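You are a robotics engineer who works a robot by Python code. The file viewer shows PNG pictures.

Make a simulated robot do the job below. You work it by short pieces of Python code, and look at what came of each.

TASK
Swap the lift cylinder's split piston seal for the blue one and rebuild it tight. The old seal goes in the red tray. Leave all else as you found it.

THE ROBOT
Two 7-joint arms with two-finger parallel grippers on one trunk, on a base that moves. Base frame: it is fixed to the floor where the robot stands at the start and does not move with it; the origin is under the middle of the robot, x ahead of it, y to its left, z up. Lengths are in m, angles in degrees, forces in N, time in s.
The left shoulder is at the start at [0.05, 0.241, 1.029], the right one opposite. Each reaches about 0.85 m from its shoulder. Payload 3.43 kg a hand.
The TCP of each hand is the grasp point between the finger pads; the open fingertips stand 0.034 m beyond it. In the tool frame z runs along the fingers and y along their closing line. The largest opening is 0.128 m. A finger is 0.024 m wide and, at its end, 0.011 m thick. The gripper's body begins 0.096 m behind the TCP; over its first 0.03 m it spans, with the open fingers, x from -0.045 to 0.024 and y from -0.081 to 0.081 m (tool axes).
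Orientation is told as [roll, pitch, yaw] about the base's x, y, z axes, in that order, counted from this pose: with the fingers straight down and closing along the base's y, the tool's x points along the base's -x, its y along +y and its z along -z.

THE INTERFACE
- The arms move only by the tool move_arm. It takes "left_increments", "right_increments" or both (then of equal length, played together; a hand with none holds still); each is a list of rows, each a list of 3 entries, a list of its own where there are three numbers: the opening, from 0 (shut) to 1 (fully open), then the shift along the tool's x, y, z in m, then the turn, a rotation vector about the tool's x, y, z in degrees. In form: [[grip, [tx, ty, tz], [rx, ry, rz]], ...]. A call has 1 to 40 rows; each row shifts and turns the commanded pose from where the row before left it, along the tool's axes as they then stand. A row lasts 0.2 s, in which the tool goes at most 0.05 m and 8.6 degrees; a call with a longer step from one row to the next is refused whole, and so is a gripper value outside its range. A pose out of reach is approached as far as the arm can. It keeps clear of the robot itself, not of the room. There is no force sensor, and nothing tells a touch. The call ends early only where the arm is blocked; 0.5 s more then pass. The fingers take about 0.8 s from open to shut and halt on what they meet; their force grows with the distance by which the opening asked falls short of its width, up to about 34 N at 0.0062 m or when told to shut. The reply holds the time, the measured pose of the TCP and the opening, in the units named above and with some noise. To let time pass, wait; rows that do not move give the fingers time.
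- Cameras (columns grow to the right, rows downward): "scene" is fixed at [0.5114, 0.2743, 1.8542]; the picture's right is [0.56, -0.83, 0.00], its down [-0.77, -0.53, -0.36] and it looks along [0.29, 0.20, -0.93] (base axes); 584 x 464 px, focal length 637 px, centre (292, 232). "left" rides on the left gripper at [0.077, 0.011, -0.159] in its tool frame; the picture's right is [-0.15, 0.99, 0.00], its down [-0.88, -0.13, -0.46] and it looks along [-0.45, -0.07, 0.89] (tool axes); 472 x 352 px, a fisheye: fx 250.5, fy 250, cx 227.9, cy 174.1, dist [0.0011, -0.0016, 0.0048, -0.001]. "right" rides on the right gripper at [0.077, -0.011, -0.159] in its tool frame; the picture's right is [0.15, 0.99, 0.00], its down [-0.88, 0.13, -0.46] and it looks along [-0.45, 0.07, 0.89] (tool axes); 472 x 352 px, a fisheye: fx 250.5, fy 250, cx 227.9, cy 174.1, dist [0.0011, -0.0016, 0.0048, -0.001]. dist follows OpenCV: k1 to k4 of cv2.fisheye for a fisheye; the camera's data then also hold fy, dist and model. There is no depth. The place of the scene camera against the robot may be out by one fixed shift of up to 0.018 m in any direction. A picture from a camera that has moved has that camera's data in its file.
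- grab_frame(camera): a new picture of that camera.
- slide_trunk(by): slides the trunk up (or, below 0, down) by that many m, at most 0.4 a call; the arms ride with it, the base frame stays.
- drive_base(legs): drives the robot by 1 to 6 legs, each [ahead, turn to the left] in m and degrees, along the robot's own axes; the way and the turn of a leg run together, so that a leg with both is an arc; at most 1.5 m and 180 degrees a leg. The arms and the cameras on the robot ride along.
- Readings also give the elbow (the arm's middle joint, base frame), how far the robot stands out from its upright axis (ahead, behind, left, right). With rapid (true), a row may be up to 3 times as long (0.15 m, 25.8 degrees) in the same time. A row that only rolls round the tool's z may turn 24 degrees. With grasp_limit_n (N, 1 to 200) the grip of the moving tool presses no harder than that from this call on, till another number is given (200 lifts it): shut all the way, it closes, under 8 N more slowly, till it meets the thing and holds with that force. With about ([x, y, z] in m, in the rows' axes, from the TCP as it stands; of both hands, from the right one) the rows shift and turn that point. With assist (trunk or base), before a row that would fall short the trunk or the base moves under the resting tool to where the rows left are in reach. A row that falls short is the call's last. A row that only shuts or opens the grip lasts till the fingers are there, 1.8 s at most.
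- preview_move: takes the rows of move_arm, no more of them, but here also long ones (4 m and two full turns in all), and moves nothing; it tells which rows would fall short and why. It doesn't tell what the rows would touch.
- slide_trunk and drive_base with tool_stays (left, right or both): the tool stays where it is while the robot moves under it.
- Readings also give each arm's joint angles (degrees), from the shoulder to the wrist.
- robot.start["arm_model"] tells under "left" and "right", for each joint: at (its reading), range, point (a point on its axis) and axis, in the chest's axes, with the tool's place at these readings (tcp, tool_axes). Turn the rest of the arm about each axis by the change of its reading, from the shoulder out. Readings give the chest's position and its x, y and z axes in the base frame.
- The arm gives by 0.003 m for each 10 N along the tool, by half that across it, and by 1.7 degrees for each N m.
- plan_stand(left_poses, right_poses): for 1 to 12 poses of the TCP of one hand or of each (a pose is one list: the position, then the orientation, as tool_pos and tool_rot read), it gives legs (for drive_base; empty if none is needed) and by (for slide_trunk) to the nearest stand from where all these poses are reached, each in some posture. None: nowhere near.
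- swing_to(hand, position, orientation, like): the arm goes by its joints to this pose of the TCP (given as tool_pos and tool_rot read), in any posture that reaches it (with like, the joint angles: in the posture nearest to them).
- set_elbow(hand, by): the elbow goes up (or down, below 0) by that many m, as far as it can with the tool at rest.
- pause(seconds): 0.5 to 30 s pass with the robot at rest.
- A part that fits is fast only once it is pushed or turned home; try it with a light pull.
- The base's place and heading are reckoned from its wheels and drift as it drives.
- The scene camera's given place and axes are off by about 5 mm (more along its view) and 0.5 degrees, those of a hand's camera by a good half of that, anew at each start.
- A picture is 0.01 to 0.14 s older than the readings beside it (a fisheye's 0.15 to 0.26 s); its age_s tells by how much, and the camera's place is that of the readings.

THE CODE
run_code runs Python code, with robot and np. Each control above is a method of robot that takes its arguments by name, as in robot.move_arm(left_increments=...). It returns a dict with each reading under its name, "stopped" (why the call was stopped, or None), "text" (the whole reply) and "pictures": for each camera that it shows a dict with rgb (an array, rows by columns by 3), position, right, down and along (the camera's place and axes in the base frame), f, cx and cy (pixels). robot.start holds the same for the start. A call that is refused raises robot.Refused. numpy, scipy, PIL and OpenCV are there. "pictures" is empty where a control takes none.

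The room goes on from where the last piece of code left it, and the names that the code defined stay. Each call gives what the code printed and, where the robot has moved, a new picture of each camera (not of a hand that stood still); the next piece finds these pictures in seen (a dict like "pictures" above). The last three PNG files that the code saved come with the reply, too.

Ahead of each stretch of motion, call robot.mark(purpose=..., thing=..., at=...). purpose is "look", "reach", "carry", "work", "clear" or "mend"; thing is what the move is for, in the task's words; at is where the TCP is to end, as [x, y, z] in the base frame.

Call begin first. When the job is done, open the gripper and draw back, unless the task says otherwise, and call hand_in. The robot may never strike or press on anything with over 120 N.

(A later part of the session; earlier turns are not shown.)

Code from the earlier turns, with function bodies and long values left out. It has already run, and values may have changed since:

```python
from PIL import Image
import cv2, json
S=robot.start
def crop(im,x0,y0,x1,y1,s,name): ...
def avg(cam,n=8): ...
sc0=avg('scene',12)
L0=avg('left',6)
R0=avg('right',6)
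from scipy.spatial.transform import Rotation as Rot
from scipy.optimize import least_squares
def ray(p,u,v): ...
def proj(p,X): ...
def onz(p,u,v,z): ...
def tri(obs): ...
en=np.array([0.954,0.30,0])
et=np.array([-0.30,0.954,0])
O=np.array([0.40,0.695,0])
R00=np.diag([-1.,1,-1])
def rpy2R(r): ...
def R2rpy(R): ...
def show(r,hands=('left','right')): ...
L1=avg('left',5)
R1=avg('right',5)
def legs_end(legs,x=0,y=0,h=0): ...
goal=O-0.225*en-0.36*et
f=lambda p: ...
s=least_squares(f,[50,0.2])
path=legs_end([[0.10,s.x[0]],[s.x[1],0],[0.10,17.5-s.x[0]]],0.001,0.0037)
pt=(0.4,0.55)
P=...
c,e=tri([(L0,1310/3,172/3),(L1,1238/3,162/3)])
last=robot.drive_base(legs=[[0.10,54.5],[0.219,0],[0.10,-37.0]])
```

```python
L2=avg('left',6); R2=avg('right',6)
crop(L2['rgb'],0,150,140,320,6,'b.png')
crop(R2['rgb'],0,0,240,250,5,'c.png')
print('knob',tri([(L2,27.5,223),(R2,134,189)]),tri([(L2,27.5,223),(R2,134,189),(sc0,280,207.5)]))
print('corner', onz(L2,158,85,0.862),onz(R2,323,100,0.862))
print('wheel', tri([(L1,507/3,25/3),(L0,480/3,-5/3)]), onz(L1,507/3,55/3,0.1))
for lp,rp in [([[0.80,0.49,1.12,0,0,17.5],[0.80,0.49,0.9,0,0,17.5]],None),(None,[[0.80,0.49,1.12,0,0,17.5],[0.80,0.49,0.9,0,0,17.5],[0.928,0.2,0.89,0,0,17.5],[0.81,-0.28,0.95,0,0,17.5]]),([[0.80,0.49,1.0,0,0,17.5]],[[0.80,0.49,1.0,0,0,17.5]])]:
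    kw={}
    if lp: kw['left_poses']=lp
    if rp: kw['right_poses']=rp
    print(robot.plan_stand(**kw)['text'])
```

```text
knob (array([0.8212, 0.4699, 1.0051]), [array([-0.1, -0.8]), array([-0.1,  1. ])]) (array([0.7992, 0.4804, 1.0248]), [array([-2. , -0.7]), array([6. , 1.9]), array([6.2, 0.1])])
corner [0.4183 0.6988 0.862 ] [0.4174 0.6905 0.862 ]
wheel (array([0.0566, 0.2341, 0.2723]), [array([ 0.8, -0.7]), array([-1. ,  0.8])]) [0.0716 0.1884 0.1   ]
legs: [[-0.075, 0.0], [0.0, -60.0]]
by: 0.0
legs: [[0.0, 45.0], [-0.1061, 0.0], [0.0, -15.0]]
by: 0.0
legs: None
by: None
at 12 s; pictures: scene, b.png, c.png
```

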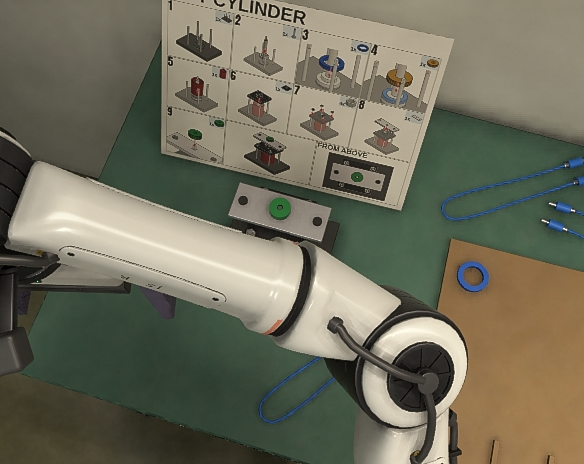

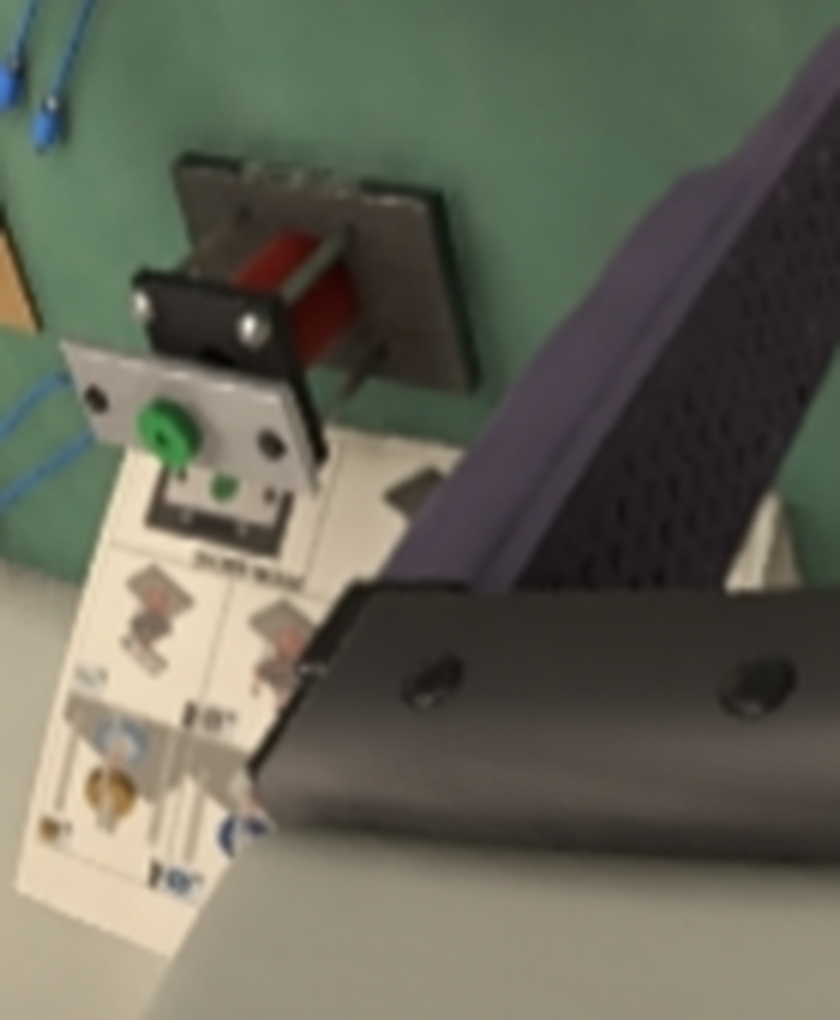

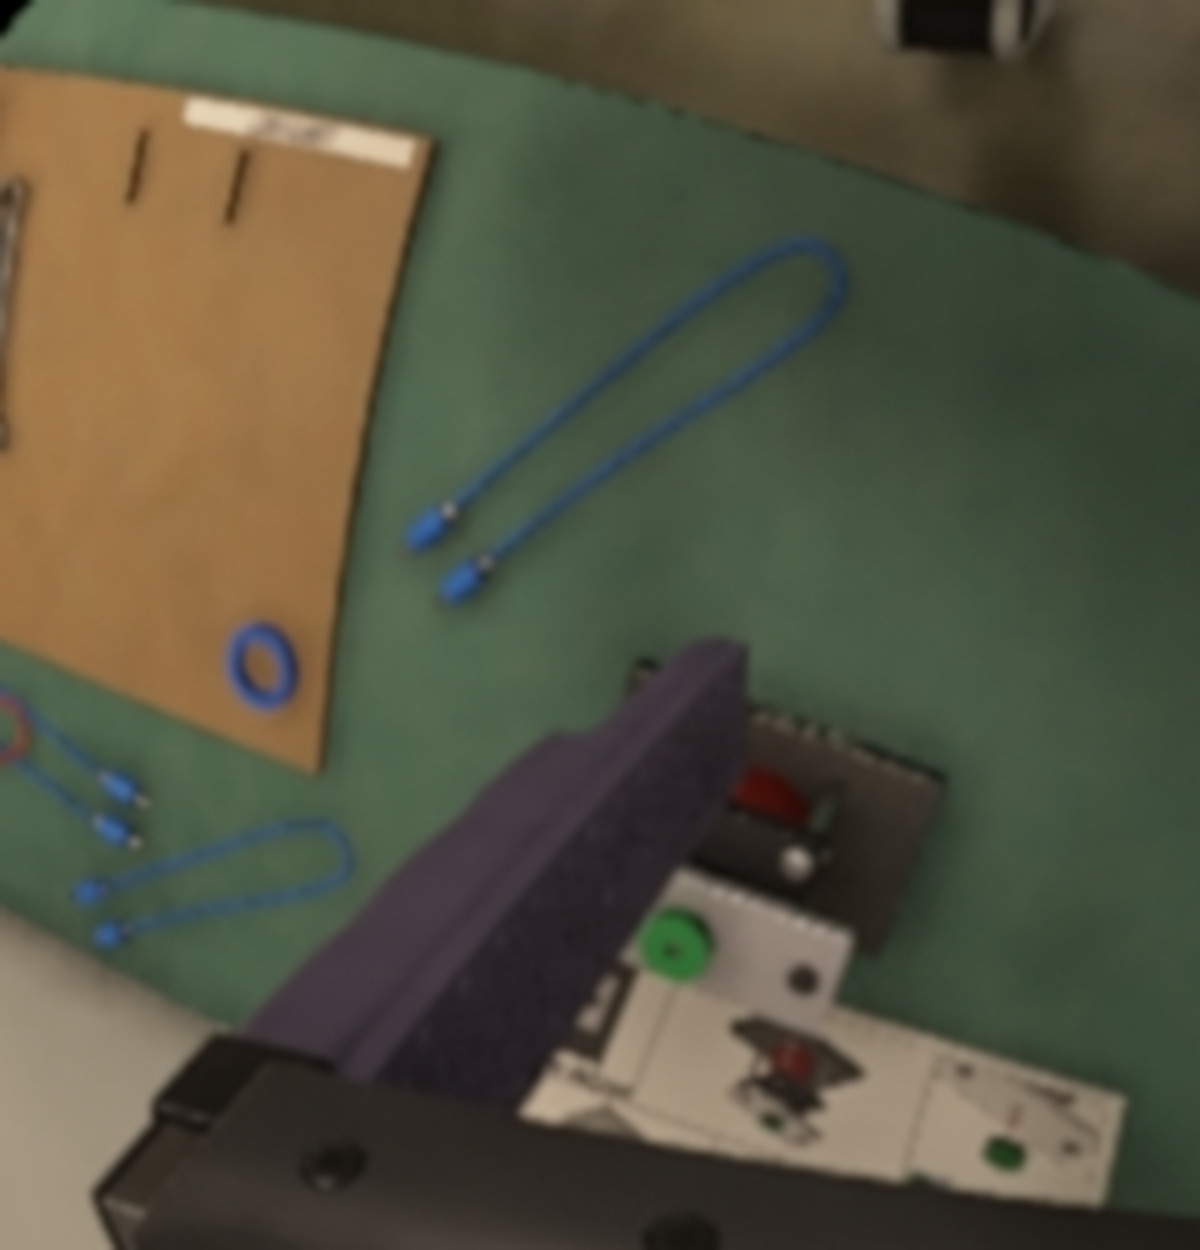

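```python
AM=S['arm_model']
def fk(h,q,full=False):
    m=AM[h]; T=np.eye(4); pts=[]
    for i in range(7):
        a=np.array(m['axis'][i]);a/=np.linalg.norm(a); p=np.array(m['point'][i])
        pts.append((T@np.r_[p,1])[:3])
        Ri=Rot.from_rotvec(a*np.radians(q[i]-m['at'][i])).as_matrix(); Ti=np.eye(4);Ti[:3,:3]=Ri;Ti[:3,3]=p-Ri@p
        T=T@Ti
    P=(T@np.r_[m['tcp'],1])[:3]; R=T[:3,:3]@np.array(m['tool_axes']).T
    return (P,R,pts) if full else (P,R)
def Rz(a): return Rot.from_euler('z',a,degrees=True).as_matrix()
def ik(h,P,R,chest,head,q0,margin=3):
    Rc=Rz(head); Pl=Rc.T@(np.array(P)-chest); Rl=Rc.T@R
    rg=np.array(AM[h]['range']); lo=rg[:,0]+margin; hi=rg[:,1]-margin; q0=np.clip(q0,lo+.1,hi-.1)
    def f(q):
        p,r=fk(h,q); return np.r_[(p-Pl)*1000,Rot.from_matrix(r@Rl.T).as_rotvec()*200,(q-q0)*0.002]
    s=least_squares(f,q0,bounds=(lo,hi)); return s.x,np.linalg.norm(s.fun[:6])
print('spanner ends',onz(R2,3,37,0.868),onz(R2,0,88,0.868),'seal',onz(R2,52.5,133,0.872),'ribs',onz(R2,27.5,33,0.87),onz(R2,47.5,37,0.87))
print('tray R1',onz(R1,128,215,0.885),onz(R1,133,228,0.885),onz(R1,105,216,0.885),'ring',onz(R1,147.5,227.5,0.868))
ch=np.array(last['chest position']); qr=np.array(last['right_joint angles'])
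tg=dict(knob=[0.821,0.47,1.04],knobup=[0.821,0.47,1.15],nutBL=[0.843,0.512,1.01],piston=[0.821,0.47,0.92],seal=[0.945,0.19,0.9],span=[0.86,-0.09,0.9],tray=[0.83,-0.29,0.95],front=[0.66,0.52,0.9])
for head in (32,42,47.5,55,62):
    print(head)
    for n,P in tg.items():
        yaw=np.degrees(np.arctan2(P[1]-0.1,P[0]-0.45))-90
        q,e=ik('right',P,rpy2R([0,0,yaw]),ch,head,qr); print('  ',n,np.round(q),round(e,1))
```

```text
spanner ends [ 0.7957 -0.142   0.868 ] [ 0.9393 -0.0776  0.868 ] seal [0.9342 0.181  0.872 ] ribs [ 0.7377 -0.0451  0.87  ] [0.7124 0.0316 0.87  ]
tray R1 [ 0.7476 -0.1826  0.885 ] [ 0.7949 -0.1703  0.885 ] [ 0.7676 -0.2606  0.885 ] ring [ 0.798  -0.1286  0.868 ]
32
   knob [ 99.  17. -94.  60. -82.  93. -59.] 0.0
   knobup [109.  12. -91.  49. -78. 104. -64.] 0.0
   nutBL [ 95.   4. -95.  38. -83.  91. -71.] 0.0
   piston [ 88.  17. -97.  61. -88.  82. -59.] 0.0
   seal [ 86.  54. -98.  70. -88.  79. -53.] 0.0
   span [  92.   97. -105.   89.  -90.   77.  -42.] 0.0
   tray [ 99. 106. -99.  62. -92.  88. -56.] 0.0
   front [ 87.   8. -99.  80. -91.  80. -49.] 0.0
42
   knob [100.  35. -94.  76. -83.  94. -51.] 0.0
   knobup [110.  30. -91.  67. -78. 105. -55.] 0.0
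   nutBL [ 96.  25. -95.  60. -84.  91. -59.] 0.0
   piston [ 88.  35. -97.  77. -90.  82. -51.] 0.0
   seal [  88.   72. -101.   81.  -89.   77.  -50.] 0.0
   span [  96.  115. -106.   92.  -93.   79.  -45.] 0.0
   tray [101. 120. -95.  60. -97.  92. -62.] 0.0
   front [ 86.  23. -98.  92. -94.  81. -42.] 0.0
47.5
   knob [100.  44. -93.  83. -83.  95. -48.] 0.0
   knobup [111.  40. -90.  75. -78. 106. -51.] 0.0
   nutBL [ 97.  36. -95.  69. -85.  91. -55.] 0.0
   piston [ 88.  44. -97.  84. -90.  82. -48.] 0.0
   seal [  89.   82. -103.   85.  -89.   77.  -50.] 0.0
   span [  98.  124. -105.   93.  -95.   82.  -48.] 0.0
   tray [ 167.   67.   75.   58.   31.   62. -109.] 0.0
   front [ 85.  31. -97.  98. -96.  81. -38.] 0.0
55
   knob [101.  57. -93.  92. -84.  96. -45.] 0.0
   knobup [112.  52. -89.  84. -78. 109. -47.] 0.0
   nutBL [ 97.  49. -94.  80. -86.  92. -51.] 0.0
   piston [ 89.  57. -98.  93. -91.  81. -44.] 0.0
   seal [  92.   96. -105.   90.  -90.   77.  -50.] 0.0
   span [ 102.  136. -103.   92.  -98.   85.  -53.] 0.0
   tray [ 167.   78.   45.   51.   60.   74. -120.] 0.0
   front [ 84.  42. -97. 106. -97.  81. -34.] 0.0
62
   knob [102.  69. -92.  99. -85.  98. -43.] 0.0
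   knobup [113.  64. -88.  91. -79. 112. -44.] 0.0
   nutBL [ 98.  62. -94.  88. -86.  93. -48.] 0.0
   piston [ 90.  69. -99. 100. -92.  81. -43.] 0.0
   seal [  94.  108. -106.   93.  -92.   78.  -52.] 0.0
   span [  92.  144. -103.   89.  -92.   79.  -57.] 0.0
   tray [ 134.  101.   32.   41.  106.   94. -120.] 0.0
   front [ 84.  53. -97. 113. -98.  81. -30.] 0.0
at 12 s; pictures: none, as the robot has not moved
```

```python
from scipy.spatial.transform import Slerp
CMD={}
def sync(r,h):
    CMD[h]=[np.array(r[h+'_tool_pos'],float),rpy2R(r[h+'_tool_rot']),CMD[h][2] if h in CMD else 1.0]
sync(last,'left'); sync(last,'right')
YAW={'right':31.8}
def rows_from(P0,R0,poses):
    rows=[]
    for P,R,g in poses:
        rows.append([float(np.clip(g,0,1)),[float(x) for x in R0.T@(P-P0)],[float(x) for x in Rot.from_matrix(R0.T@R).as_rotvec(degrees=True)]])
        P0,R0=P,R
    return rows
def prev(h,pts):
    poses=[(np.array(p[:3],float),rpy2R(p[3:6]),1.0) for p in pts]
    return robot.preview_move(**{h+'_increments':rows_from(CMD[h][0],CMD[h][1],poses)})['text']
print(prev('right',[[0.821,0.47,1.15,0,0,-30],[0.821,0.47,1.04,0,0,-150],[0.821,0.47,1.04,0,0,-270],[0.845,0.515,1.0,0,0,-270],[0.845,0.515,1.07,0,0,-150],[0.845,0.515,1.0,0,0,-30],[0.845,0.515,1.0,0,0,40]]))
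print(prev('right',[[0.821,0.47,1.15,0,0,-30],[0.821,0.47,1.22,0,0,-30],[0.821,0.47,0.92,0,0,-30],[0.945,0.19,0.9,0,0,-30],[0.86,-0.09,0.9,0,0,-72],[0.81,-0.24,0.95,0,0,-72]]))
ps=[robot.grab_frame(camera='right') for i in range(5)]
print(ps[0].keys()); print([p['pictures']['right']['position'] for p in ps])
```

```text
every row is in reach
every row is in reach
dict_keys(['stopped', 'text', 'taken', 'pictures'])
[array([0.4935, 0.4546, 1.4401]), array([0.4935, 0.4546, 1.4401]), array([0.4935, 0.4546, 1.4401]), array([0.4935, 0.4546, 1.4401]), array([0.4935, 0.4546, 1.4401])]
at 12 s; pictures: scene
```

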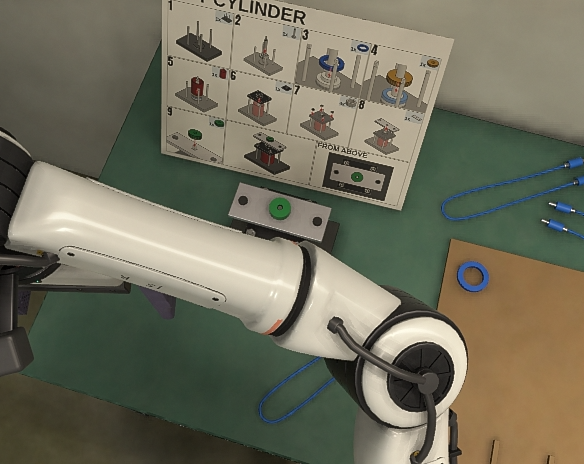

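```python
LOG=[]
def RY(yaw,tilt=(0,0)): return rpy2R([tilt[0],tilt[1],0]) if yaw==0 else Rz(yaw)@rpy2R([tilt[0],tilt[1],0])
def send(h,poses,**kw):
    global last
    out=None
    for i in range(0,len(poses),40):
        ch=poses[i:i+40]
        r=robot.move_arm(**{h+'_increments':rows_from(CMD[h][0],CMD[h][1],ch)},**kw); last=r; out=r
        if r['stopped'] or 'measured one' in r['text'] or 'short' in r['text']:
            print('!!',r['stopped'],r['text'].split('\n')[-1]); sync(r,h); CMD[h][2]=ch[-1][2]
            y=r[h+'_tool_rot'][2]; YAW[h]=y+360*round((YAW.get(h,y)-y)/360); raise RuntimeError('move stopped')
        CMD[h]=[ch[-1][0].copy(),ch[-1][1].copy(),ch[-1][2]]
    return out
def err(h='right'):
    P=np.array(last[h+'_tool_pos']); R=rpy2R(last[h+'_tool_rot'])
    return np.round((P-CMD[h][0])*1000,1),np.round(Rot.from_matrix(R@CMD[h][1].T).as_rotvec(degrees=True),2)
def st(h='right'):
    e=err(h); print('t',last['time'],'cmd',CMD[h][0],round(YAW.get(h,0),1),'err mm',e[0],'deg',e[1],'w',last[h+'_grip_width'],'q',last[h+'_joint angles'])
def plan(h,wps,v=0.035,w=8.0):
    # wps: list of (pos,yaw,grip[,v]); vertical tool
    P0=CMD[h][0].copy(); y0=YAW[h]; g0=CMD[h][2]; poses=[]
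    for wp in wps:
        P,y,g=wp[:3]; P=P0.copy() if P is None else np.array(P,float); y=y0 if y is None else y; g=g0 if g is None else g
        vv=wp[3] if len(wp)>3 else v
        n=int(max(1,np.ceil(np.linalg.norm(P-P0)/vv-1e-6),np.ceil(abs(y-y0)/w-1e-6)))
        for k in range(1,n+1):
            s=k/n; poses.append((P0+(P-P0)*s,RY(y0+(y-y0)*s),g0+(g-g0)*s))
        P0,y0,g0=P,y,g
    return poses,y0
def go(wps,h='right',v=0.035,w=8.0,quiet=False,**kw):
    poses,y=plan(h,wps,v,w)
    if w>8.6: kw['rapid']=True
    YAW[h]=y; r=send(h,poses,**kw)
    if not quiet: st(h)
    return r
def grip(g,h='right',**kw):
    r=send(h,[(CMD[h][0],CMD[h][1],g)],**kw); st(h); return r
def snap(h='right',n=5):
    p=avg(h,n); p['tcp']=np.array(last[h+'_tool_pos']); p['R']=rpy2R(last[h+'_tool_rot']); p['cmd']=[CMD[h][0].copy(),CMD[h][1].copy()]; p['w']=last[h+'_grip_width']; LOG.append(p); return p
robot.mark(purpose='reach',thing='green knob',at=[0.821,0.47,1.03])
go([([0.79,0.475,1.12],-5,0.9)])
A1=snap()
crop(A1['rgb'],110,40,350,260,5,'a.png')
```

```text
t 14.5 cmd [0.79  0.475 1.12 ] -5 err mm [-1.8 -1.   0.6] deg [ 0.09 -0.11  0.  ] w 0.1152 q [111.6, 14.7, -99.9, 62.2, -69.7, 96.1, -96.5]
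at 15 s; pictures: scene, right, a.png
```

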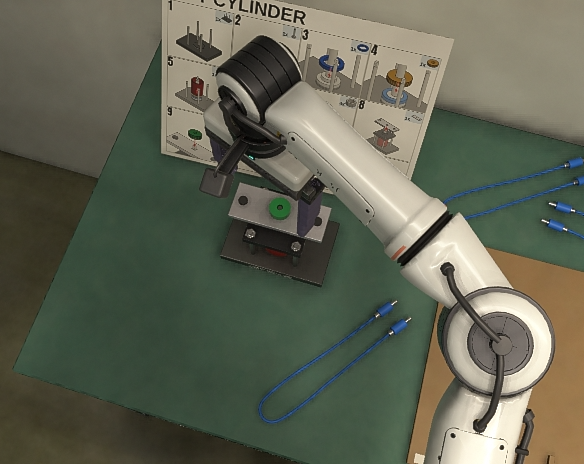

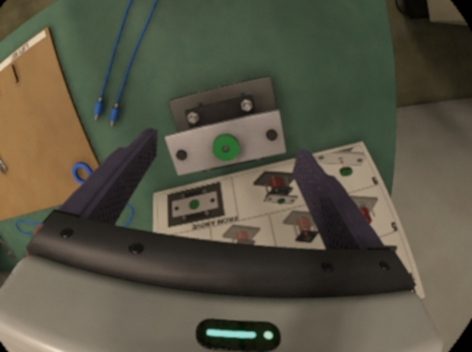

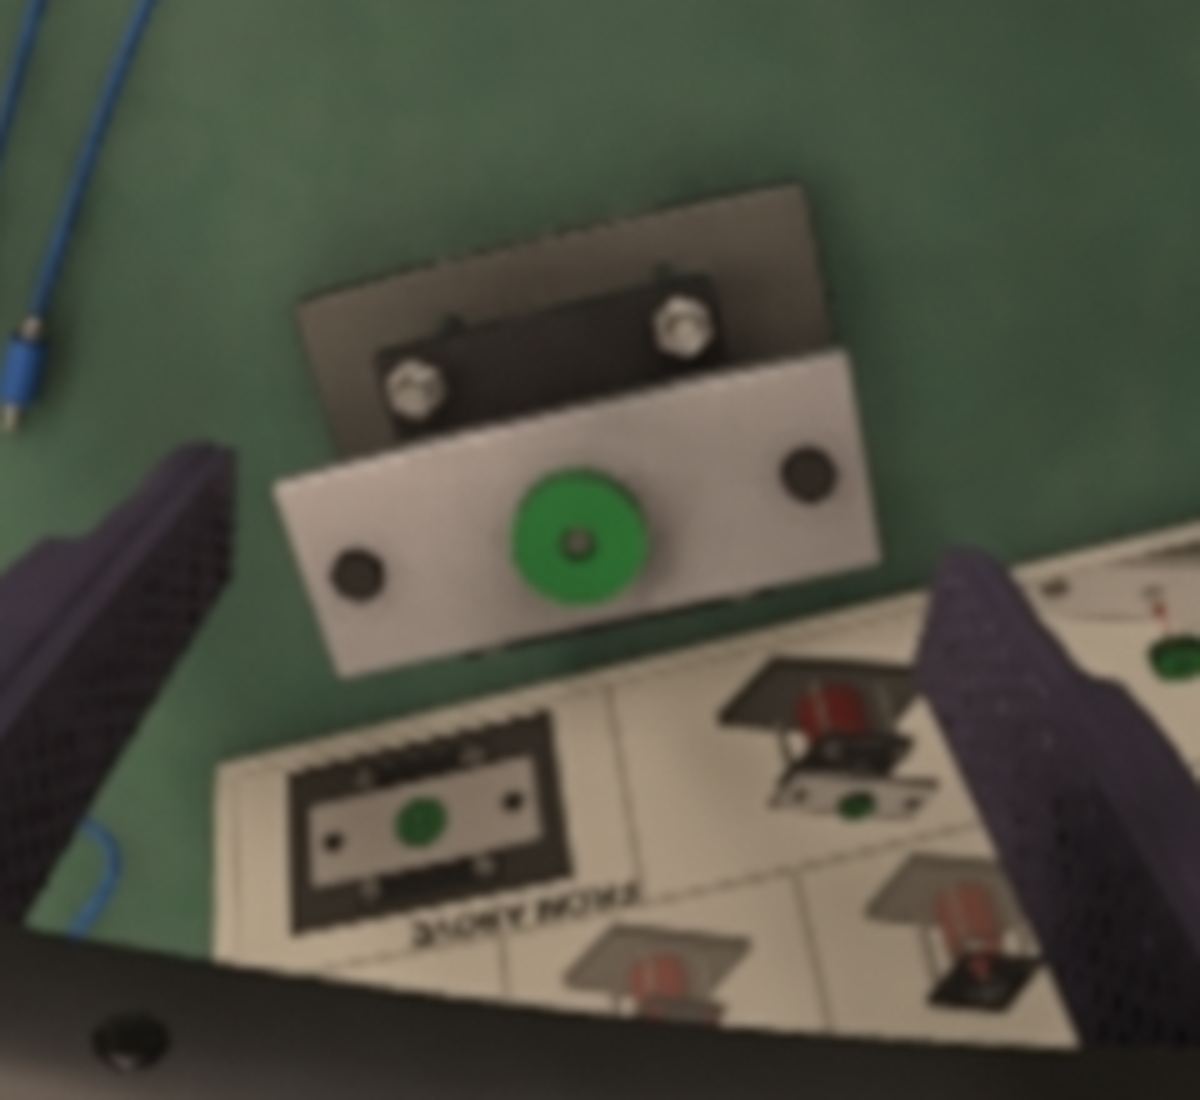

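```python
print(tri([(A1,110+578/5,40+541/5),(R2,134.5,189.5),(L2,27.5,223)]))
go([([0.815,0.472,1.09],-135,0.8)],w=14)
A2=snap()
crop(A2['rgb'],110,40,350,260,5,'a.png')
```

```text
(array([0.8175, 0.4716, 1.0081]), [array([0.2, 1.3]), array([0.4, 0.6]), array([-0.3, -0.9])])
t 17.1 cmd [0.815 0.472 1.09 ] -135 err mm [-1.   0.7  0.5] deg [-0.21  0.07 -0.2 ] w 0.102 q [114.1, 12.7, -113.8, 58.1, -60.7, 88.3, 26.9]
at 17 s; pictures: scene, right, a.png
```

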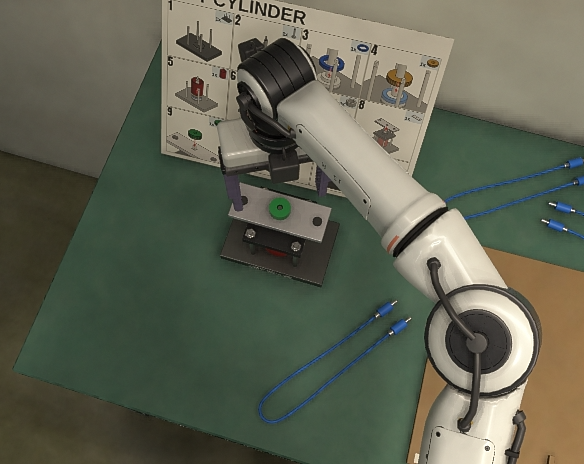

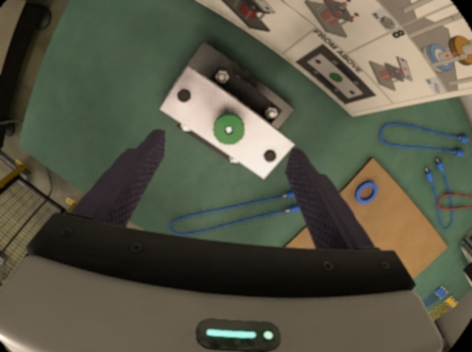

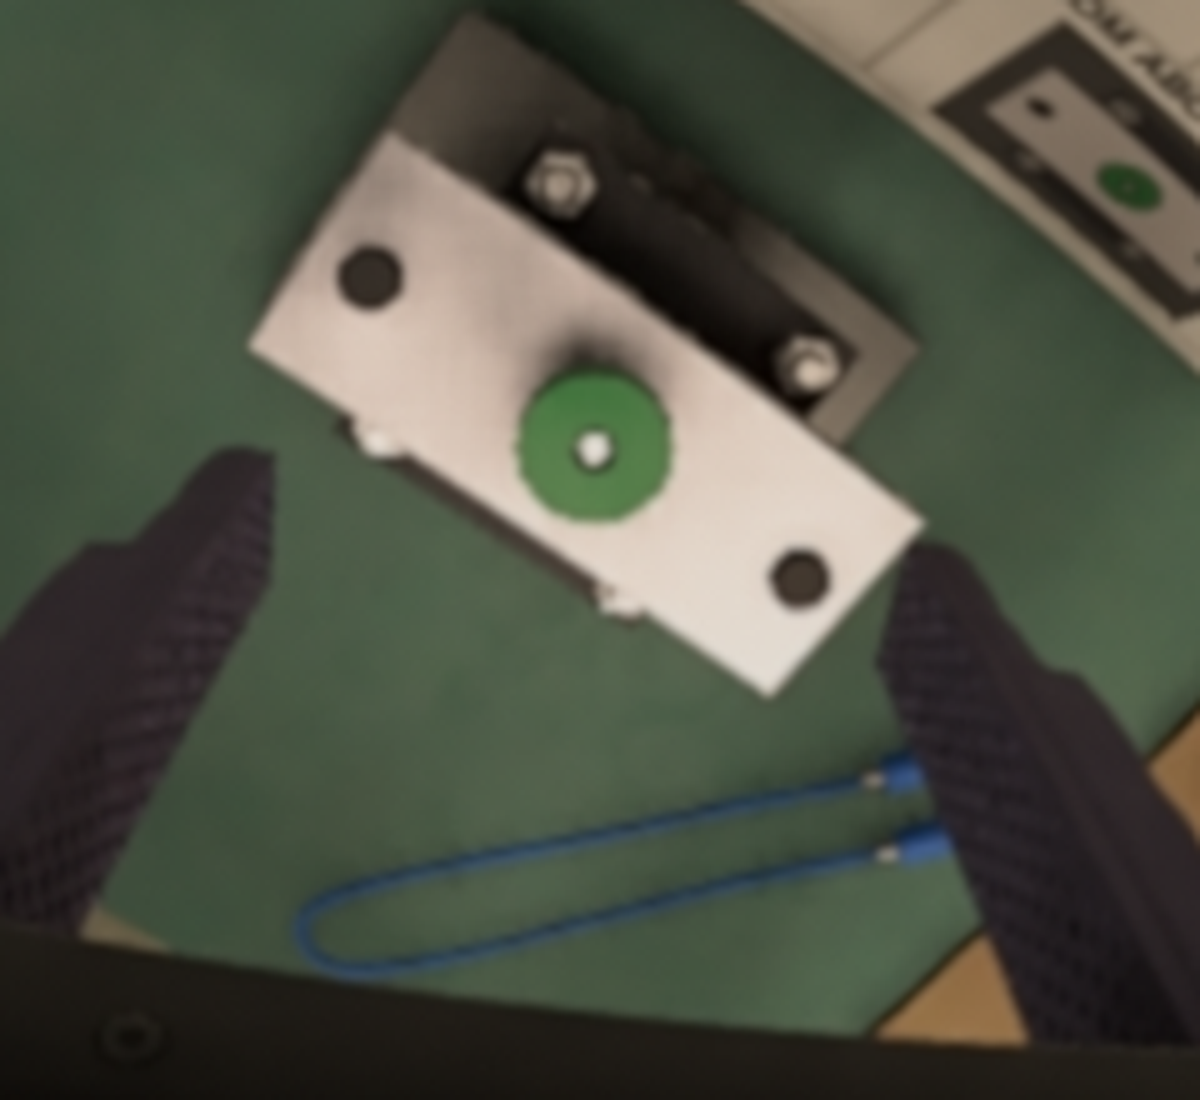

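```python
def c5(X,Y,x0=110,y0=40,s=5): return (x0+X/s,y0+Y/s)
OBS={}
def ob(p,**k):
    for n,uv in k.items(): OBS.setdefault(n,[]).append((p,uv[0],uv[1]))
ob(A1,knob=c5(578,541),spotR=c5(358,575),spotL=c5(808,474),pFR=c5(273,485),pFL=c5(846,347),pBL=c5(882,561),pBR=c5(341,680),nFR=c5(415,390),nFL=c5(684,327),bFR=c5(297,305),bFL=c5(801,182))
ob(A2,knob=c5(595,449),spotR=c5(800,579),spotL=c5(370,277),pFR=c5(769,697),pFL=c5(247,346),pBL=c5(392,130),pBR=c5(926,522),nBL=c5(561,186),nBR=c5(813,370),bBL=c5(468,7),bBR=c5(920,346))
for n,o in OBS.items():
    if len(o)>1: print(n,tri(o))
K=tri(OBS['knob'])[0]
go([([K[0],K[1],1.062],-268,0.55)],w=14)
A3=snap()
crop(A3['rgb'],110,20,350,240,5,'a.png')
```

```text
knob (array([0.8166, 0.4717, 1.0057]), [array([ 0.4, -0.2]), array([0.4, 0.2])])
spotR (array([0.8333, 0.4172, 0.9939]), [array([ 0.3, -0.1]), array([0.3, 0.2])])
spotL (array([0.8001, 0.5268, 0.9935]), [array([ 0.6, -0.2]), array([0.7, 0.3])])
pFR (array([0.8108, 0.3955, 0.9926]), [array([ 0.1, -0.1]), array([0.1, 0.1])])
pFL (array([0.7685, 0.5325, 0.9903]), [array([ 0.4, -0.1]), array([0.4, 0.2])])
pBL (array([0.8224, 0.5486, 0.9916]), [array([ 0.1, -0. ]), array([0.1, 0.1])])
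pBR (array([0.8641, 0.4116, 0.9929]), [array([ 0.2, -0.1]), array([0.2, 0.1])])
t 19.6 cmd [0.8166 0.4717 1.062 ] -268 err mm [-0.8 -0.3  0.2] deg [-0.09 -0.2  -0.3 ] w 0.07 q [117.9, 9.8, -128.0, 60.5, -49.5, 79.0, 157.1]
at 20 s; pictures: scene, right, a.png
```

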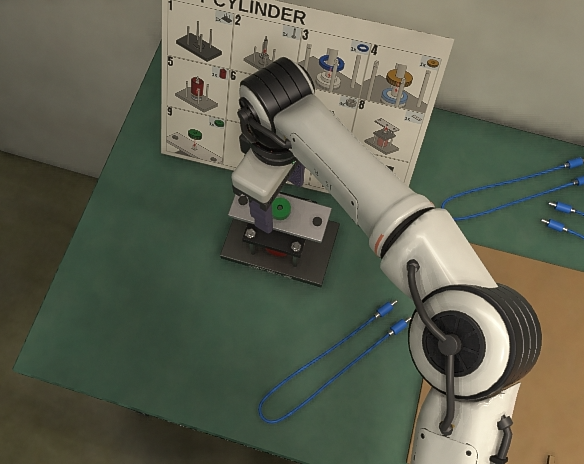

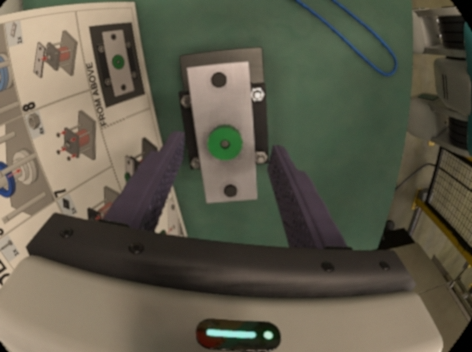

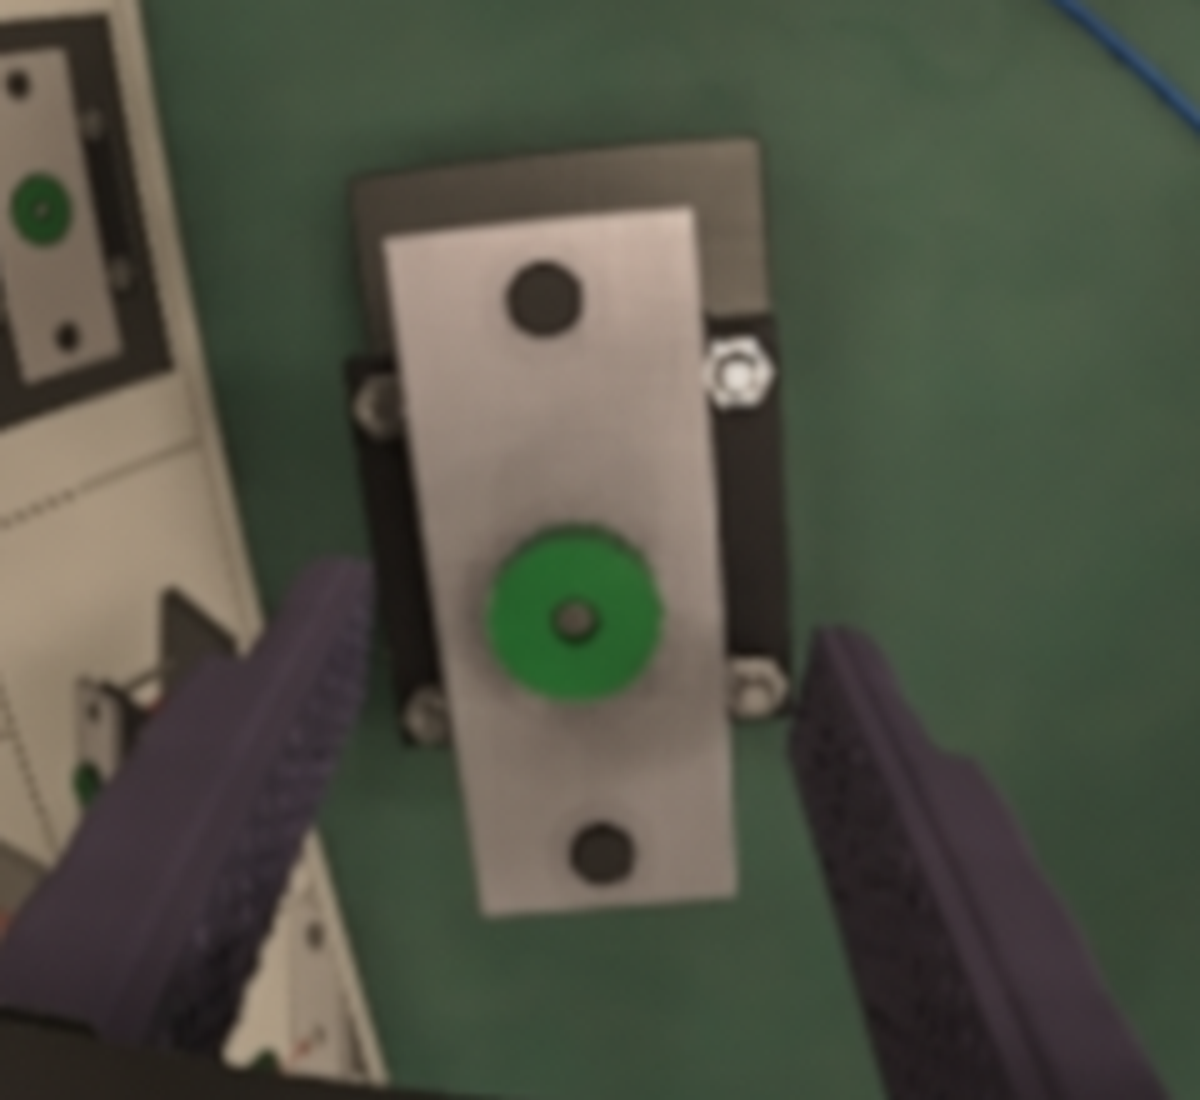

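```python
c=lambda X,Y:c5(X,Y,110,20,5)
ob(A3,knob=c(575,619),spotR=c(544,299),spotL=c(602,853),pFR=c(694,206),pFL=c(738,895),pBL=c(482,917),pBR=c(383,240),nFR=c(738,374),nFL=c(756,688),nBR=c(382,407),bBR=c(349,177),bFR=c(759,138))
FOBS=[(A1,'tip',-1,c5(235,450)),(A1,'tip',1,c5(943,551)),(A2,'tip',-1,c5(275,455)),(A2,'tip',1,c5(908,544)),(A3,'tip',-1,c(372,563)),(A3,'tip',1,c(813,629)),
      (A1,'kink',-1,c5(233,577)),(A1,'kink',1,c5(915,665)),(A2,'kink',-1,c5(272,575)),(A2,'kink',1,c5(878,660)),(A3,'kink',1,c(788,743))]
# nominal camera in tool frame
def camT(p):
    C=np.stack([p['right'],p['down'],p['along']],1); return p['R'].T@(p['position']-p['tcp']),p['R'].T@C
for p in (A1,A2,A3): print(camT(p)[0],Rot.from_matrix(camT(p)[1]).as_rotvec(degrees=True))
cp0=np.mean([camT(p)[0] for p in (A1,A2,A3)],0); cR0=Rot.from_matrix([camT(p)[1] for p in (A1,A2,A3)]).mean().as_matrix()
def fix(p,cal,usecmd=False):
    q=dict(p); C=cR0@Rot.from_rotvec(cal[3:6]).as_matrix()
    P,R=(p['cmd'] if usecmd else (p['tcp'],p['R']))
    q['position']=P+R@(cp0+cal[:3]); C=R@C; q['right'],q['down'],q['along']=C.T; return q
def BA(names,usecmd=False,fw=1.0):
    X0=np.array([tri(OBS[n])[0] for n in names])
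    def f(x):
        cal=x[:6]; fg=x[6:10]; X=x[10:].reshape(-1,3); r=[]
        cache={}
        for n,Xi in zip(names,X):
            for p,u,v in OBS[n]:
                if id(p) not in cache: cache[id(p)]=fix(p,cal,usecmd)
                r+=list((proj(cache[id(p)],Xi)[0]-[u,v])/0.4)
        for p,k,sg,uv in FOBS:
            q=fix(p,cal); loc=[fg[0],sg*(p['w']/2+fg[3]),0.034] if k=='tip' else [fg[1],sg*(p['w']/2+fg[3]),fg[2]]
            r+=list(fw*(proj(q,p['tcp']+p['R']@np.array(loc))[0]-uv)/0.6)
        r+=list(cal[:3]/0.003)+list(cal[3:]/np.radians(0.3))+[fg[3]/0.0005]
        return np.array(r)
    s=least_squares(f,np.r_[np.zeros(6),0.005,-0.012,0.02,0,X0.ravel()],x_scale=0.001)
    cov=np.linalg.inv(s.jac.T@s.jac)
    print('cal mm',s.x[:3]*1000,'deg',np.degrees(s.x[3:6]),'sd',np.sqrt(np.diag(cov))[:3]*1000,'finger',s.x[6:10],'rms',np.sqrt(np.mean(s.fun**2)))
    return s.x[:6],dict(zip(names,s.x[10:].reshape(-1,3)))
names=[n for n in OBS if len(OBS[n])>1]
for uc in (False,True):
    cal,PT=BA(names,uc)
    for n in PT: print(n,PT[n])
```

```text
[ 0.077  -0.0127 -0.1601] [-22.1869 -19.3381  79.8777]
[ 0.0756 -0.01   -0.16  ] [-22.3562 -19.3598  79.8612]
[ 0.0781 -0.0117 -0.1592] [-22.4449 -19.1807  79.9195]
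cal mm [-1.9737  2.18    5.7593] deg [ 0.3032 -0.2714  0.1075] sd [1.0287 0.4737 1.5233] finger [ 0.0116 -0.0096  0.0335  0.0005] rms 1.1228090919750033
knob [0.8173 0.4736 1.0017]
spotR [0.8332 0.4189 0.9888]
spotL [0.8015 0.5284 0.9893]
pFR [0.8104 0.3975 0.9878]
pFL [0.7704 0.5343 0.9873]
pBL [0.8239 0.5498 0.9877]
pBR [0.8639 0.4128 0.9868]
nFR [0.7925 0.4295 0.9618]
nFL [0.7731 0.4977 0.9593]
bFR [0.7877 0.376  0.8682]
nBR [0.8626 0.4488 0.9602]
bBR [0.8965 0.4041 0.8542]
cal mm [-2.8494  2.6317  5.3681] deg [ 0.3871 -0.424   0.0832] sd [1.0139 0.4716 1.5274] finger [ 0.0108 -0.0105  0.0337  0.0006] rms 1.0258413890151685
knob [0.8182 0.4738 1.0045]
spotR [0.8341 0.4198 0.9914]
spotL [0.8024 0.5279 0.9922]
pFR [0.8116 0.3986 0.9902]
pFL [0.7716 0.5336 0.9903]
pBL [0.8245 0.5491 0.9906]
pBR [0.8644 0.4138 0.9895]
nFR [0.7938 0.4302 0.9645]
nFL [0.7744 0.4976 0.9624]
bFR [0.789  0.3769 0.8714]
nBR [0.8631 0.4496 0.9631]
bBR [0.8969 0.4056 0.8566]
at 20 s; pictures: none, as the robot has not moved
```

```python
for p in (A1,A2,A3):
    C=np.stack([p['right'],p['down'],p['along']],1); P,R=p['cmd']
    print(R.T@(p['position']-P),Rot.from_matrix(R.T@C).as_rotvec(degrees=True))
for p,r in ((R0,S),):
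    C=np.stack([p['right'],p['down'],p['along']],1); P=np.array(r['right_tool_pos']);R=rpy2R(r['right_tool_rot'])
    print(R.T@(p['position']-P),Rot.from_matrix(R.T@C).as_rotvec(degrees=True))
print(repr(A3['position'].tolist()), last['pictures'].keys())
print(seen['right']['position'],seen['right']['age_s'],A3['position'],A3['age_s'])
# joint-based tool pose
def fkb(r,h='right'):
    p,R=fk(h,r[h+'_joint angles']); Rc=np.array(r['chest axes']).T
    return np.array(r['chest position'])+Rc@p, R2rpy(Rc@R)
print(fkb(last),last['right_tool_pos'],last['right_tool_rot'])
print(last['text'])
```

```text
[ 0.079  -0.0141 -0.1605] [-22.3399 -19.3514  79.8839]
[ 0.076  -0.0112 -0.1602] [-22.5556 -19.5026  80.047 ]
[ 0.0782 -0.0099 -0.1596] [-22.1733 -19.3063  80.1849]
[ 0.0769 -0.0122 -0.1598] [-22.2506 -19.2803  79.9272]
[0.8292, 0.3939, 1.2216] dict_keys([])
[0.8292 0.3939 1.2216] 0.196 [0.8292 0.3939 1.2216] 0.196
(array([0.814 , 0.4704, 1.0622]), array([-0.0372,  0.0887, 91.7763])) [0.8158, 0.4714, 1.0622] [-0.2, 0.1, 91.7]
time: 19.6
left_tool_pos: [0.38, 0.8443, 1.2296]
left_tool_rot: [0.0, 0.0, 31.8]
left_grip_width: 0.128
left_joint angles: [-13.3, 126.7, 28.1, 85.8, 125.4, -101.9, 13.1]
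left_elbow: [0.1062, 0.7326, 1.3901]
right_tool_pos: [0.8158, 0.4714, 1.0622]
right_tool_rot: [-0.2, 0.1, 91.7]
right_grip_width: 0.07
right_joint angles: [117.9, 9.8, -128.0, 60.5, -49.5, 79.0, 157.1]
right_elbow: [0.692, 0.2005, 1.3408]
right joints allow a turn about the tool's z of: [20.0, -330.0]
trunk travel left (down, up): [-0.38, 0.021]
robot x, y, heading: [0.2665, 0.264, 31.9]
stands out: [0.643, 0.28, 0.553, 0.353]
chest position: [0.267, 0.2633, 1.2097]
chest axes: [[0.8503, 0.5264, 0.0], [-0.5264, 0.8503, 0.0], [0.0, 0.0, 1.0]]
at 20 s; pictures: none, as the robot has not moved
```

```python
cp0=np.array([0.077,-0.011,-0.159])
def picpose(p):
    C=np.stack([p['right'],p['down'],p['along']],1); R=Rot.from_matrix(C@cR0.T).as_matrix(); return p['position']-R@cp0,R
def pose_of(p,mode):
    if mode=='cmd': return p['cmd']
    if mode=='read': return p['tcp'],p['R']
    return picpose(p)
def fix(p,cal=None,mode='pic'):
    cal=CAL if cal is None else cal
    q=dict(p); C=cR0@Rot.from_rotvec(cal[3:6]).as_matrix(); P,R=pose_of(p,mode)
    q['position']=P+R@(cp0+cal[:3]); C=R@C; q['right'],q['down'],q['along']=C.T; return q
def BA(names,mode='pic',fw=1.0):
    X0=np.array([tri(OBS[n])[0] for n in names])
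    def f(x):
        cal=x[:6]; fg=x[6:9]; X=x[9:].reshape(-1,3); r=[]; cache={}
        for n,Xi in zip(names,X):
            for p,u,v in OBS[n]:
                if id(p) not in cache: cache[id(p)]=fix(p,cal,mode)
                r+=list((proj(cache[id(p)],Xi)[0]-[u,v])/0.4)
        for p,k,sg,uv in FOBS:
            q=fix(p,cal,mode); P,R=pose_of(p,mode); loc=[fg[0]+(1 if k=='tip' else -1)*fg[1],sg*(p['w']/2+fg[2]),0.034]
            r+=list(fw*(proj(q,P+R@np.array(loc))[0]-uv)/0.7)
        r+=list(cal[:3]/0.003)+list(cal[3:]/np.radians(0.3))+[fg[2]/0.0005,fg[0]/0.0005]
        return np.array(r)
    s=least_squares(f,np.r_[np.zeros(6),0,0.011,0,X0.ravel()],x_scale=0.001,loss='soft_l1')
    cov=np.linalg.inv(s.jac.T@s.jac)
    print(mode,'cal mm',s.x[:3]*1000,'deg',np.degrees(s.x[3:6]),'sd',np.sqrt(np.diag(cov))[:3]*1000,'finger',s.x[6:9],'rms',np.sqrt(np.mean(s.fun**2)))
    return s.x[:6],dict(zip(names,s.x[9:].reshape(-1,3)))
for m in ('read','cmd','pic'):
    CAL,PT=BA(names,m); print(PT['knob'],PT['spotR'],PT['spotL'])
for n in PT: print(n,PT[n])
for p in (A1,A2,A3): print((picpose(p)[0]-p['cmd'][0])*1000,R2rpy(picpose(p)[1]))
```

```text
read cal mm [-3.5482  1.3837  5.4731] deg [ 0.4104 -0.1741  0.0856] sd [1.4427 0.647  2.1214] finger [0.     0.0106 0.0004] rms 1.1999209430104363
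[0.8171 0.4736 1.0039] [0.833  0.4196 0.9911] [0.8011 0.5276 0.9914]
cmd cal mm [-3.8035  2.1825  5.2428] deg [ 0.5195 -0.4113  0.0585] sd [1.4841 0.6882 2.1144] finger [-0.      0.0106  0.0004] rms 1.0679458337486463
[0.8181 0.4738 1.0046] [0.8341 0.4201 0.9913] [0.8021 0.5275 0.9922]
pic cal mm [-1.9967  0.8578  5.1755] deg [ 0.0787 -0.0415  0.0355] sd [1.1619 0.6019 2.2756] finger [0.0003 0.0107 0.0006] rms 1.2115860878023523
[0.8168 0.4718 1.0054] [0.8329 0.4179 0.9932] [0.8007 0.5257 0.993 ]
knob [0.8168 0.4718 1.0054]
spotR [0.8329 0.4179 0.9932]
spotL [0.8007 0.5257 0.993 ]
pFR [0.8106 0.3967 0.9922]
pFL [0.7701 0.5314 0.9917]
pBL [0.8226 0.5471 0.9913]
pBR [0.8631 0.4119 0.9913]
nFR [0.7927 0.4283 0.9657]
nFL [0.7733 0.4957 0.9631]
bFR [0.7878 0.3757 0.8769]
nBR [0.8617 0.4474 0.9655]
bBR [0.8944 0.4039 0.8635]
[-2.1106 -3.0501  1.5579] [-0.0258 -0.0467 -5.0107]
[-1.447  -1.0357  1.5716] [   0.0757   -0.2644 -135.1901]
[-0.4996 -1.4871  0.4415] [-0.0499  0.1111 91.7007]
at 20 s; pictures: none, as the robot has not moved
```

```python
K=np.array([0.8181,0.4737])
go([([*K,1.0285],-268,0.36,0.02)])
grip(0)
A4=snap()
def roll(d,h='right',dz=0.0,step=24,**kw):
    n=int(np.ceil(abs(d)/step-1e-6)); P0=CMD[h][0].copy(); y0=YAW[h]
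    poses=[(P0+np.array([0,0,dz*k/n]),RY(y0+d*k/n),CMD[h][2]) for k in range(1,n+1)]
    if dz and abs(d)/n>8.6: kw['rapid']=True
    YAW[h]=y0+d; r=send(h,poses,**kw); st(h); return r
robot.mark(purpose='work',thing='green knob',at=[*K,1.0285])
roll(30,step=8)
A5=snap()
def two(ps,box=(110,20,350,240),s=3,name='a.png'):
    ims=[Image.fromarray(p['rgb'][box[1]:box[3],box[0]:box[2]]).resize(((box[2]-box[0])*s,(box[3]-box[1])*s),Image.LANCZOS) for p in ps]
    Image.fromarray(np.hstack([np.array(i) for i in ims])).save(name)
two([A4,A5])
```

```text
t 20.5 cmd [0.8181 0.4737 1.0285] -268 err mm [-1.1 -0.4  0.9] deg [-0.09 -0.2  -0.2 ] w 0.0461 q [115.2, 9.8, -128.9, 61.6, -50.9, 75.5, 157.8]
t 21.7 cmd [0.8181 0.4737 1.0285] -268 err mm [-2.2  0.2 -0.2] deg [-0.09 -0.2  -0.2 ] w 0.0302 q [115.1, 9.8, -128.9, 61.4, -50.9, 75.5, 157.7]
t 22.9 cmd [0.8181 0.4737 1.0285] -238 err mm [-1.7  0.3 -0.2] deg [-0.33  0.15  0.2 ] w 0.0302 q [112.9, 11.0, -124.4, 60.7, -55.1, 77.9, 128.5]
at 23 s; pictures: scene, right, a.png
```

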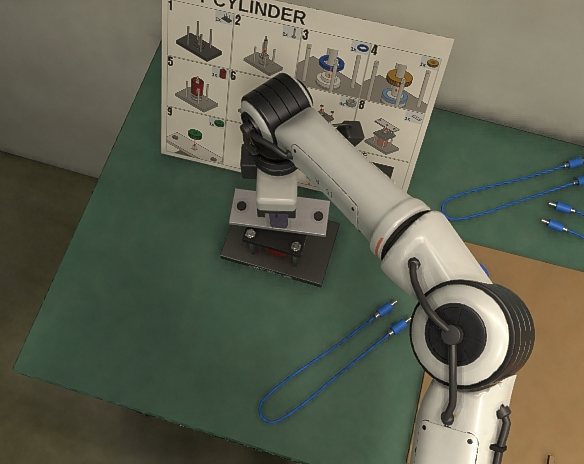

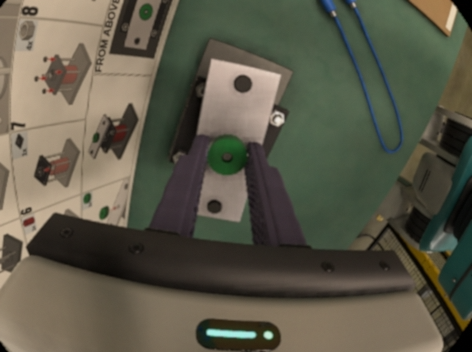

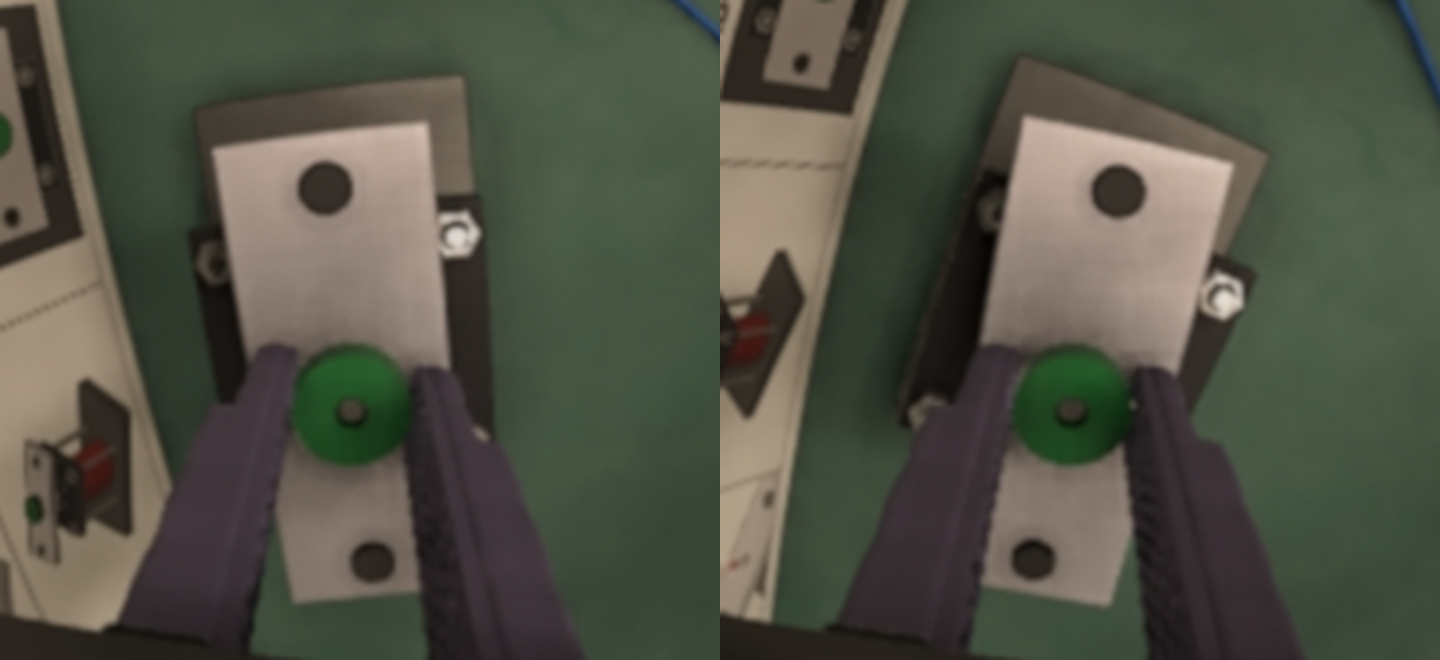

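```python
roll(96,dz=0.0004)
A6=snap()
def spots(p,z=0.9925,guess=None):
    pass
two([A5,A6])
```

```text
t 24.2 cmd [0.8181 0.4737 1.0289] -142 err mm [-0.3 -1.8  1.5] deg [-0.1 -0.2  0.2] w 0.0302 q [108.3, 14.1, -113.9, 61.7, -65.3, 82.4, 35.7]
at 24 s; pictures: scene, right, a.png
```

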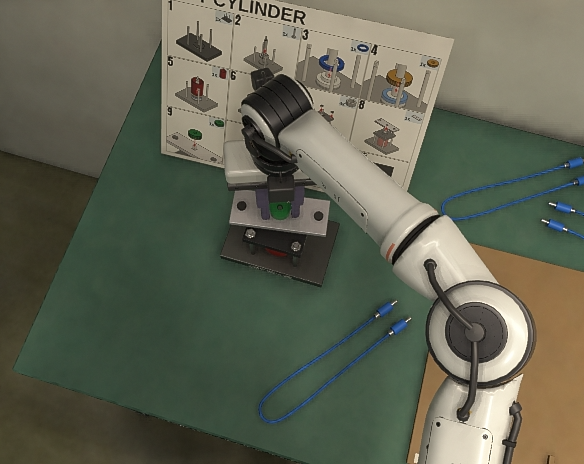

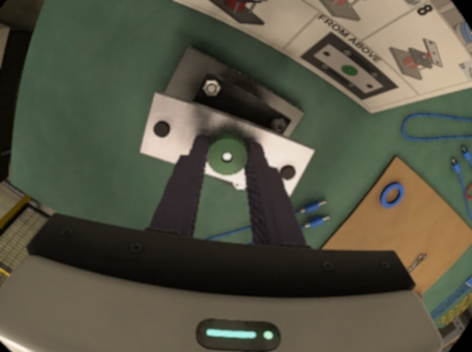

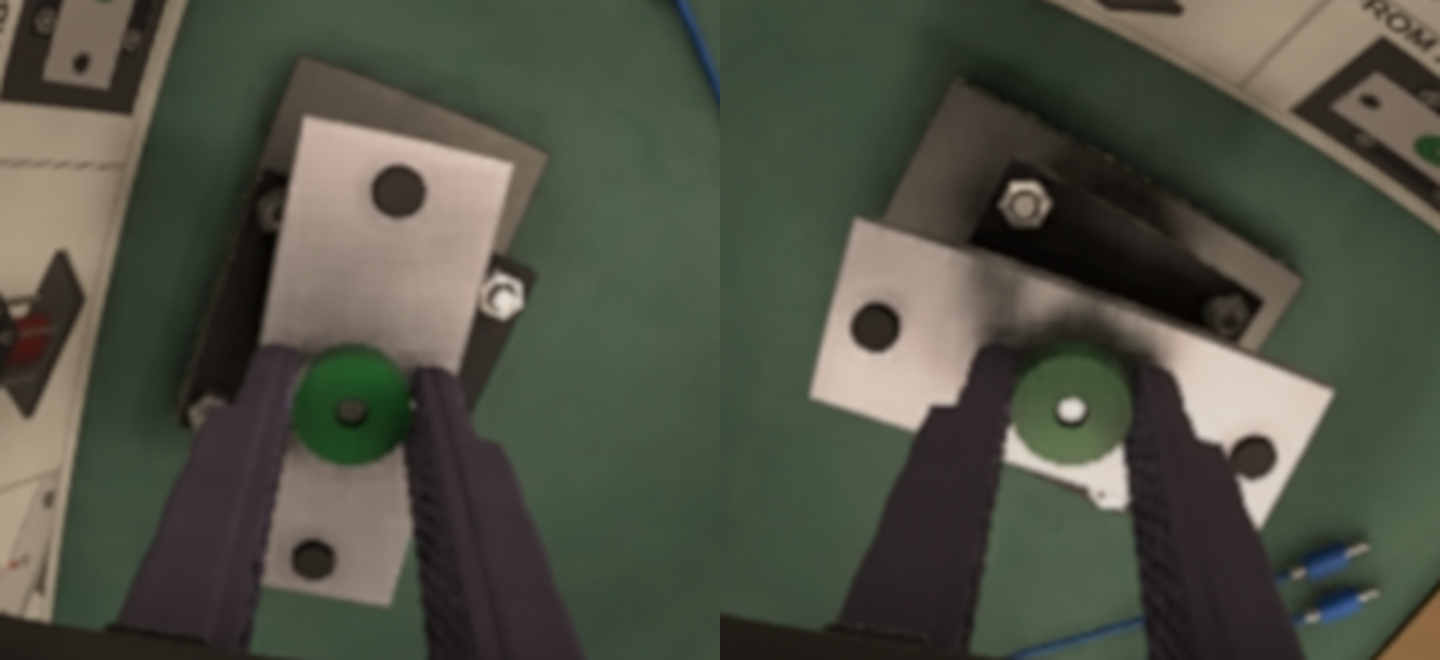

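```python
roll(197,dz=0.0007)
A7=snap()
def zoom(ps,cen=(227.5,156),r=30,s=8,name='a.png',gam=1.0):
    ims=[]
    for p in ps:
        x0=int(cen[0]-r);y0=int(cen[1]-r)
        a=p['rgb'][y0:y0+2*r,x0:x0+2*r].astype(np.float32)/255
        a=np.clip(cv2.resize(a,None,fx=s,fy=s,interpolation=cv2.INTER_CUBIC),0,1)**gam
        ims.append((a*255).astype(np.uint8))
    Image.fromarray(np.hstack(ims)).save(name)
zoom([A4,A6,A7],gam=0.7)
print(last['text'])
```

```text
t 26.4 cmd [0.8181 0.4737 1.0296] 55 err mm [ 1.  -0.9  0.3] deg [0.2  0.11 0.3 ] w 0.0302 q [101.0, 16.2, -99.2, 61.2, -77.6, 89.6, -159.3]
time: 26.4
left_tool_pos: [0.3799, 0.8443, 1.2296]
left_tool_rot: [0.0, 0.0, 31.8]
left_grip_width: 0.128
left_joint angles: [-13.3, 126.7, 28.2, 85.7, 125.5, -102.0, 13.1]
left_elbow: [0.1069, 0.7357, 1.3911]
right_tool_pos: [0.8191, 0.4728, 1.0299]
right_tool_rot: [0.2, -0.1, 55.3]
right_grip_width: 0.0302
right_joint angles: [101.0, 16.2, -99.2, 61.2, -77.6, 89.6, -159.3]
right_elbow: [0.7266, 0.1873, 1.2666]
right joints allow a turn about the tool's z of: [340.0, -10.0]
trunk travel left (down, up): [-0.38, 0.021]
robot x, y, heading: [0.2665, 0.264, 31.9]
stands out: [0.625, 0.28, 0.552, 0.377]
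chest position: [0.2667, 0.2645, 1.2089]
chest axes: [[0.8502, 0.5264, 0.0], [-0.5264, 0.8502, 0.0], [0.0, 0.0, 1.0]]
at 26 s; pictures: scene, right, a.png
```

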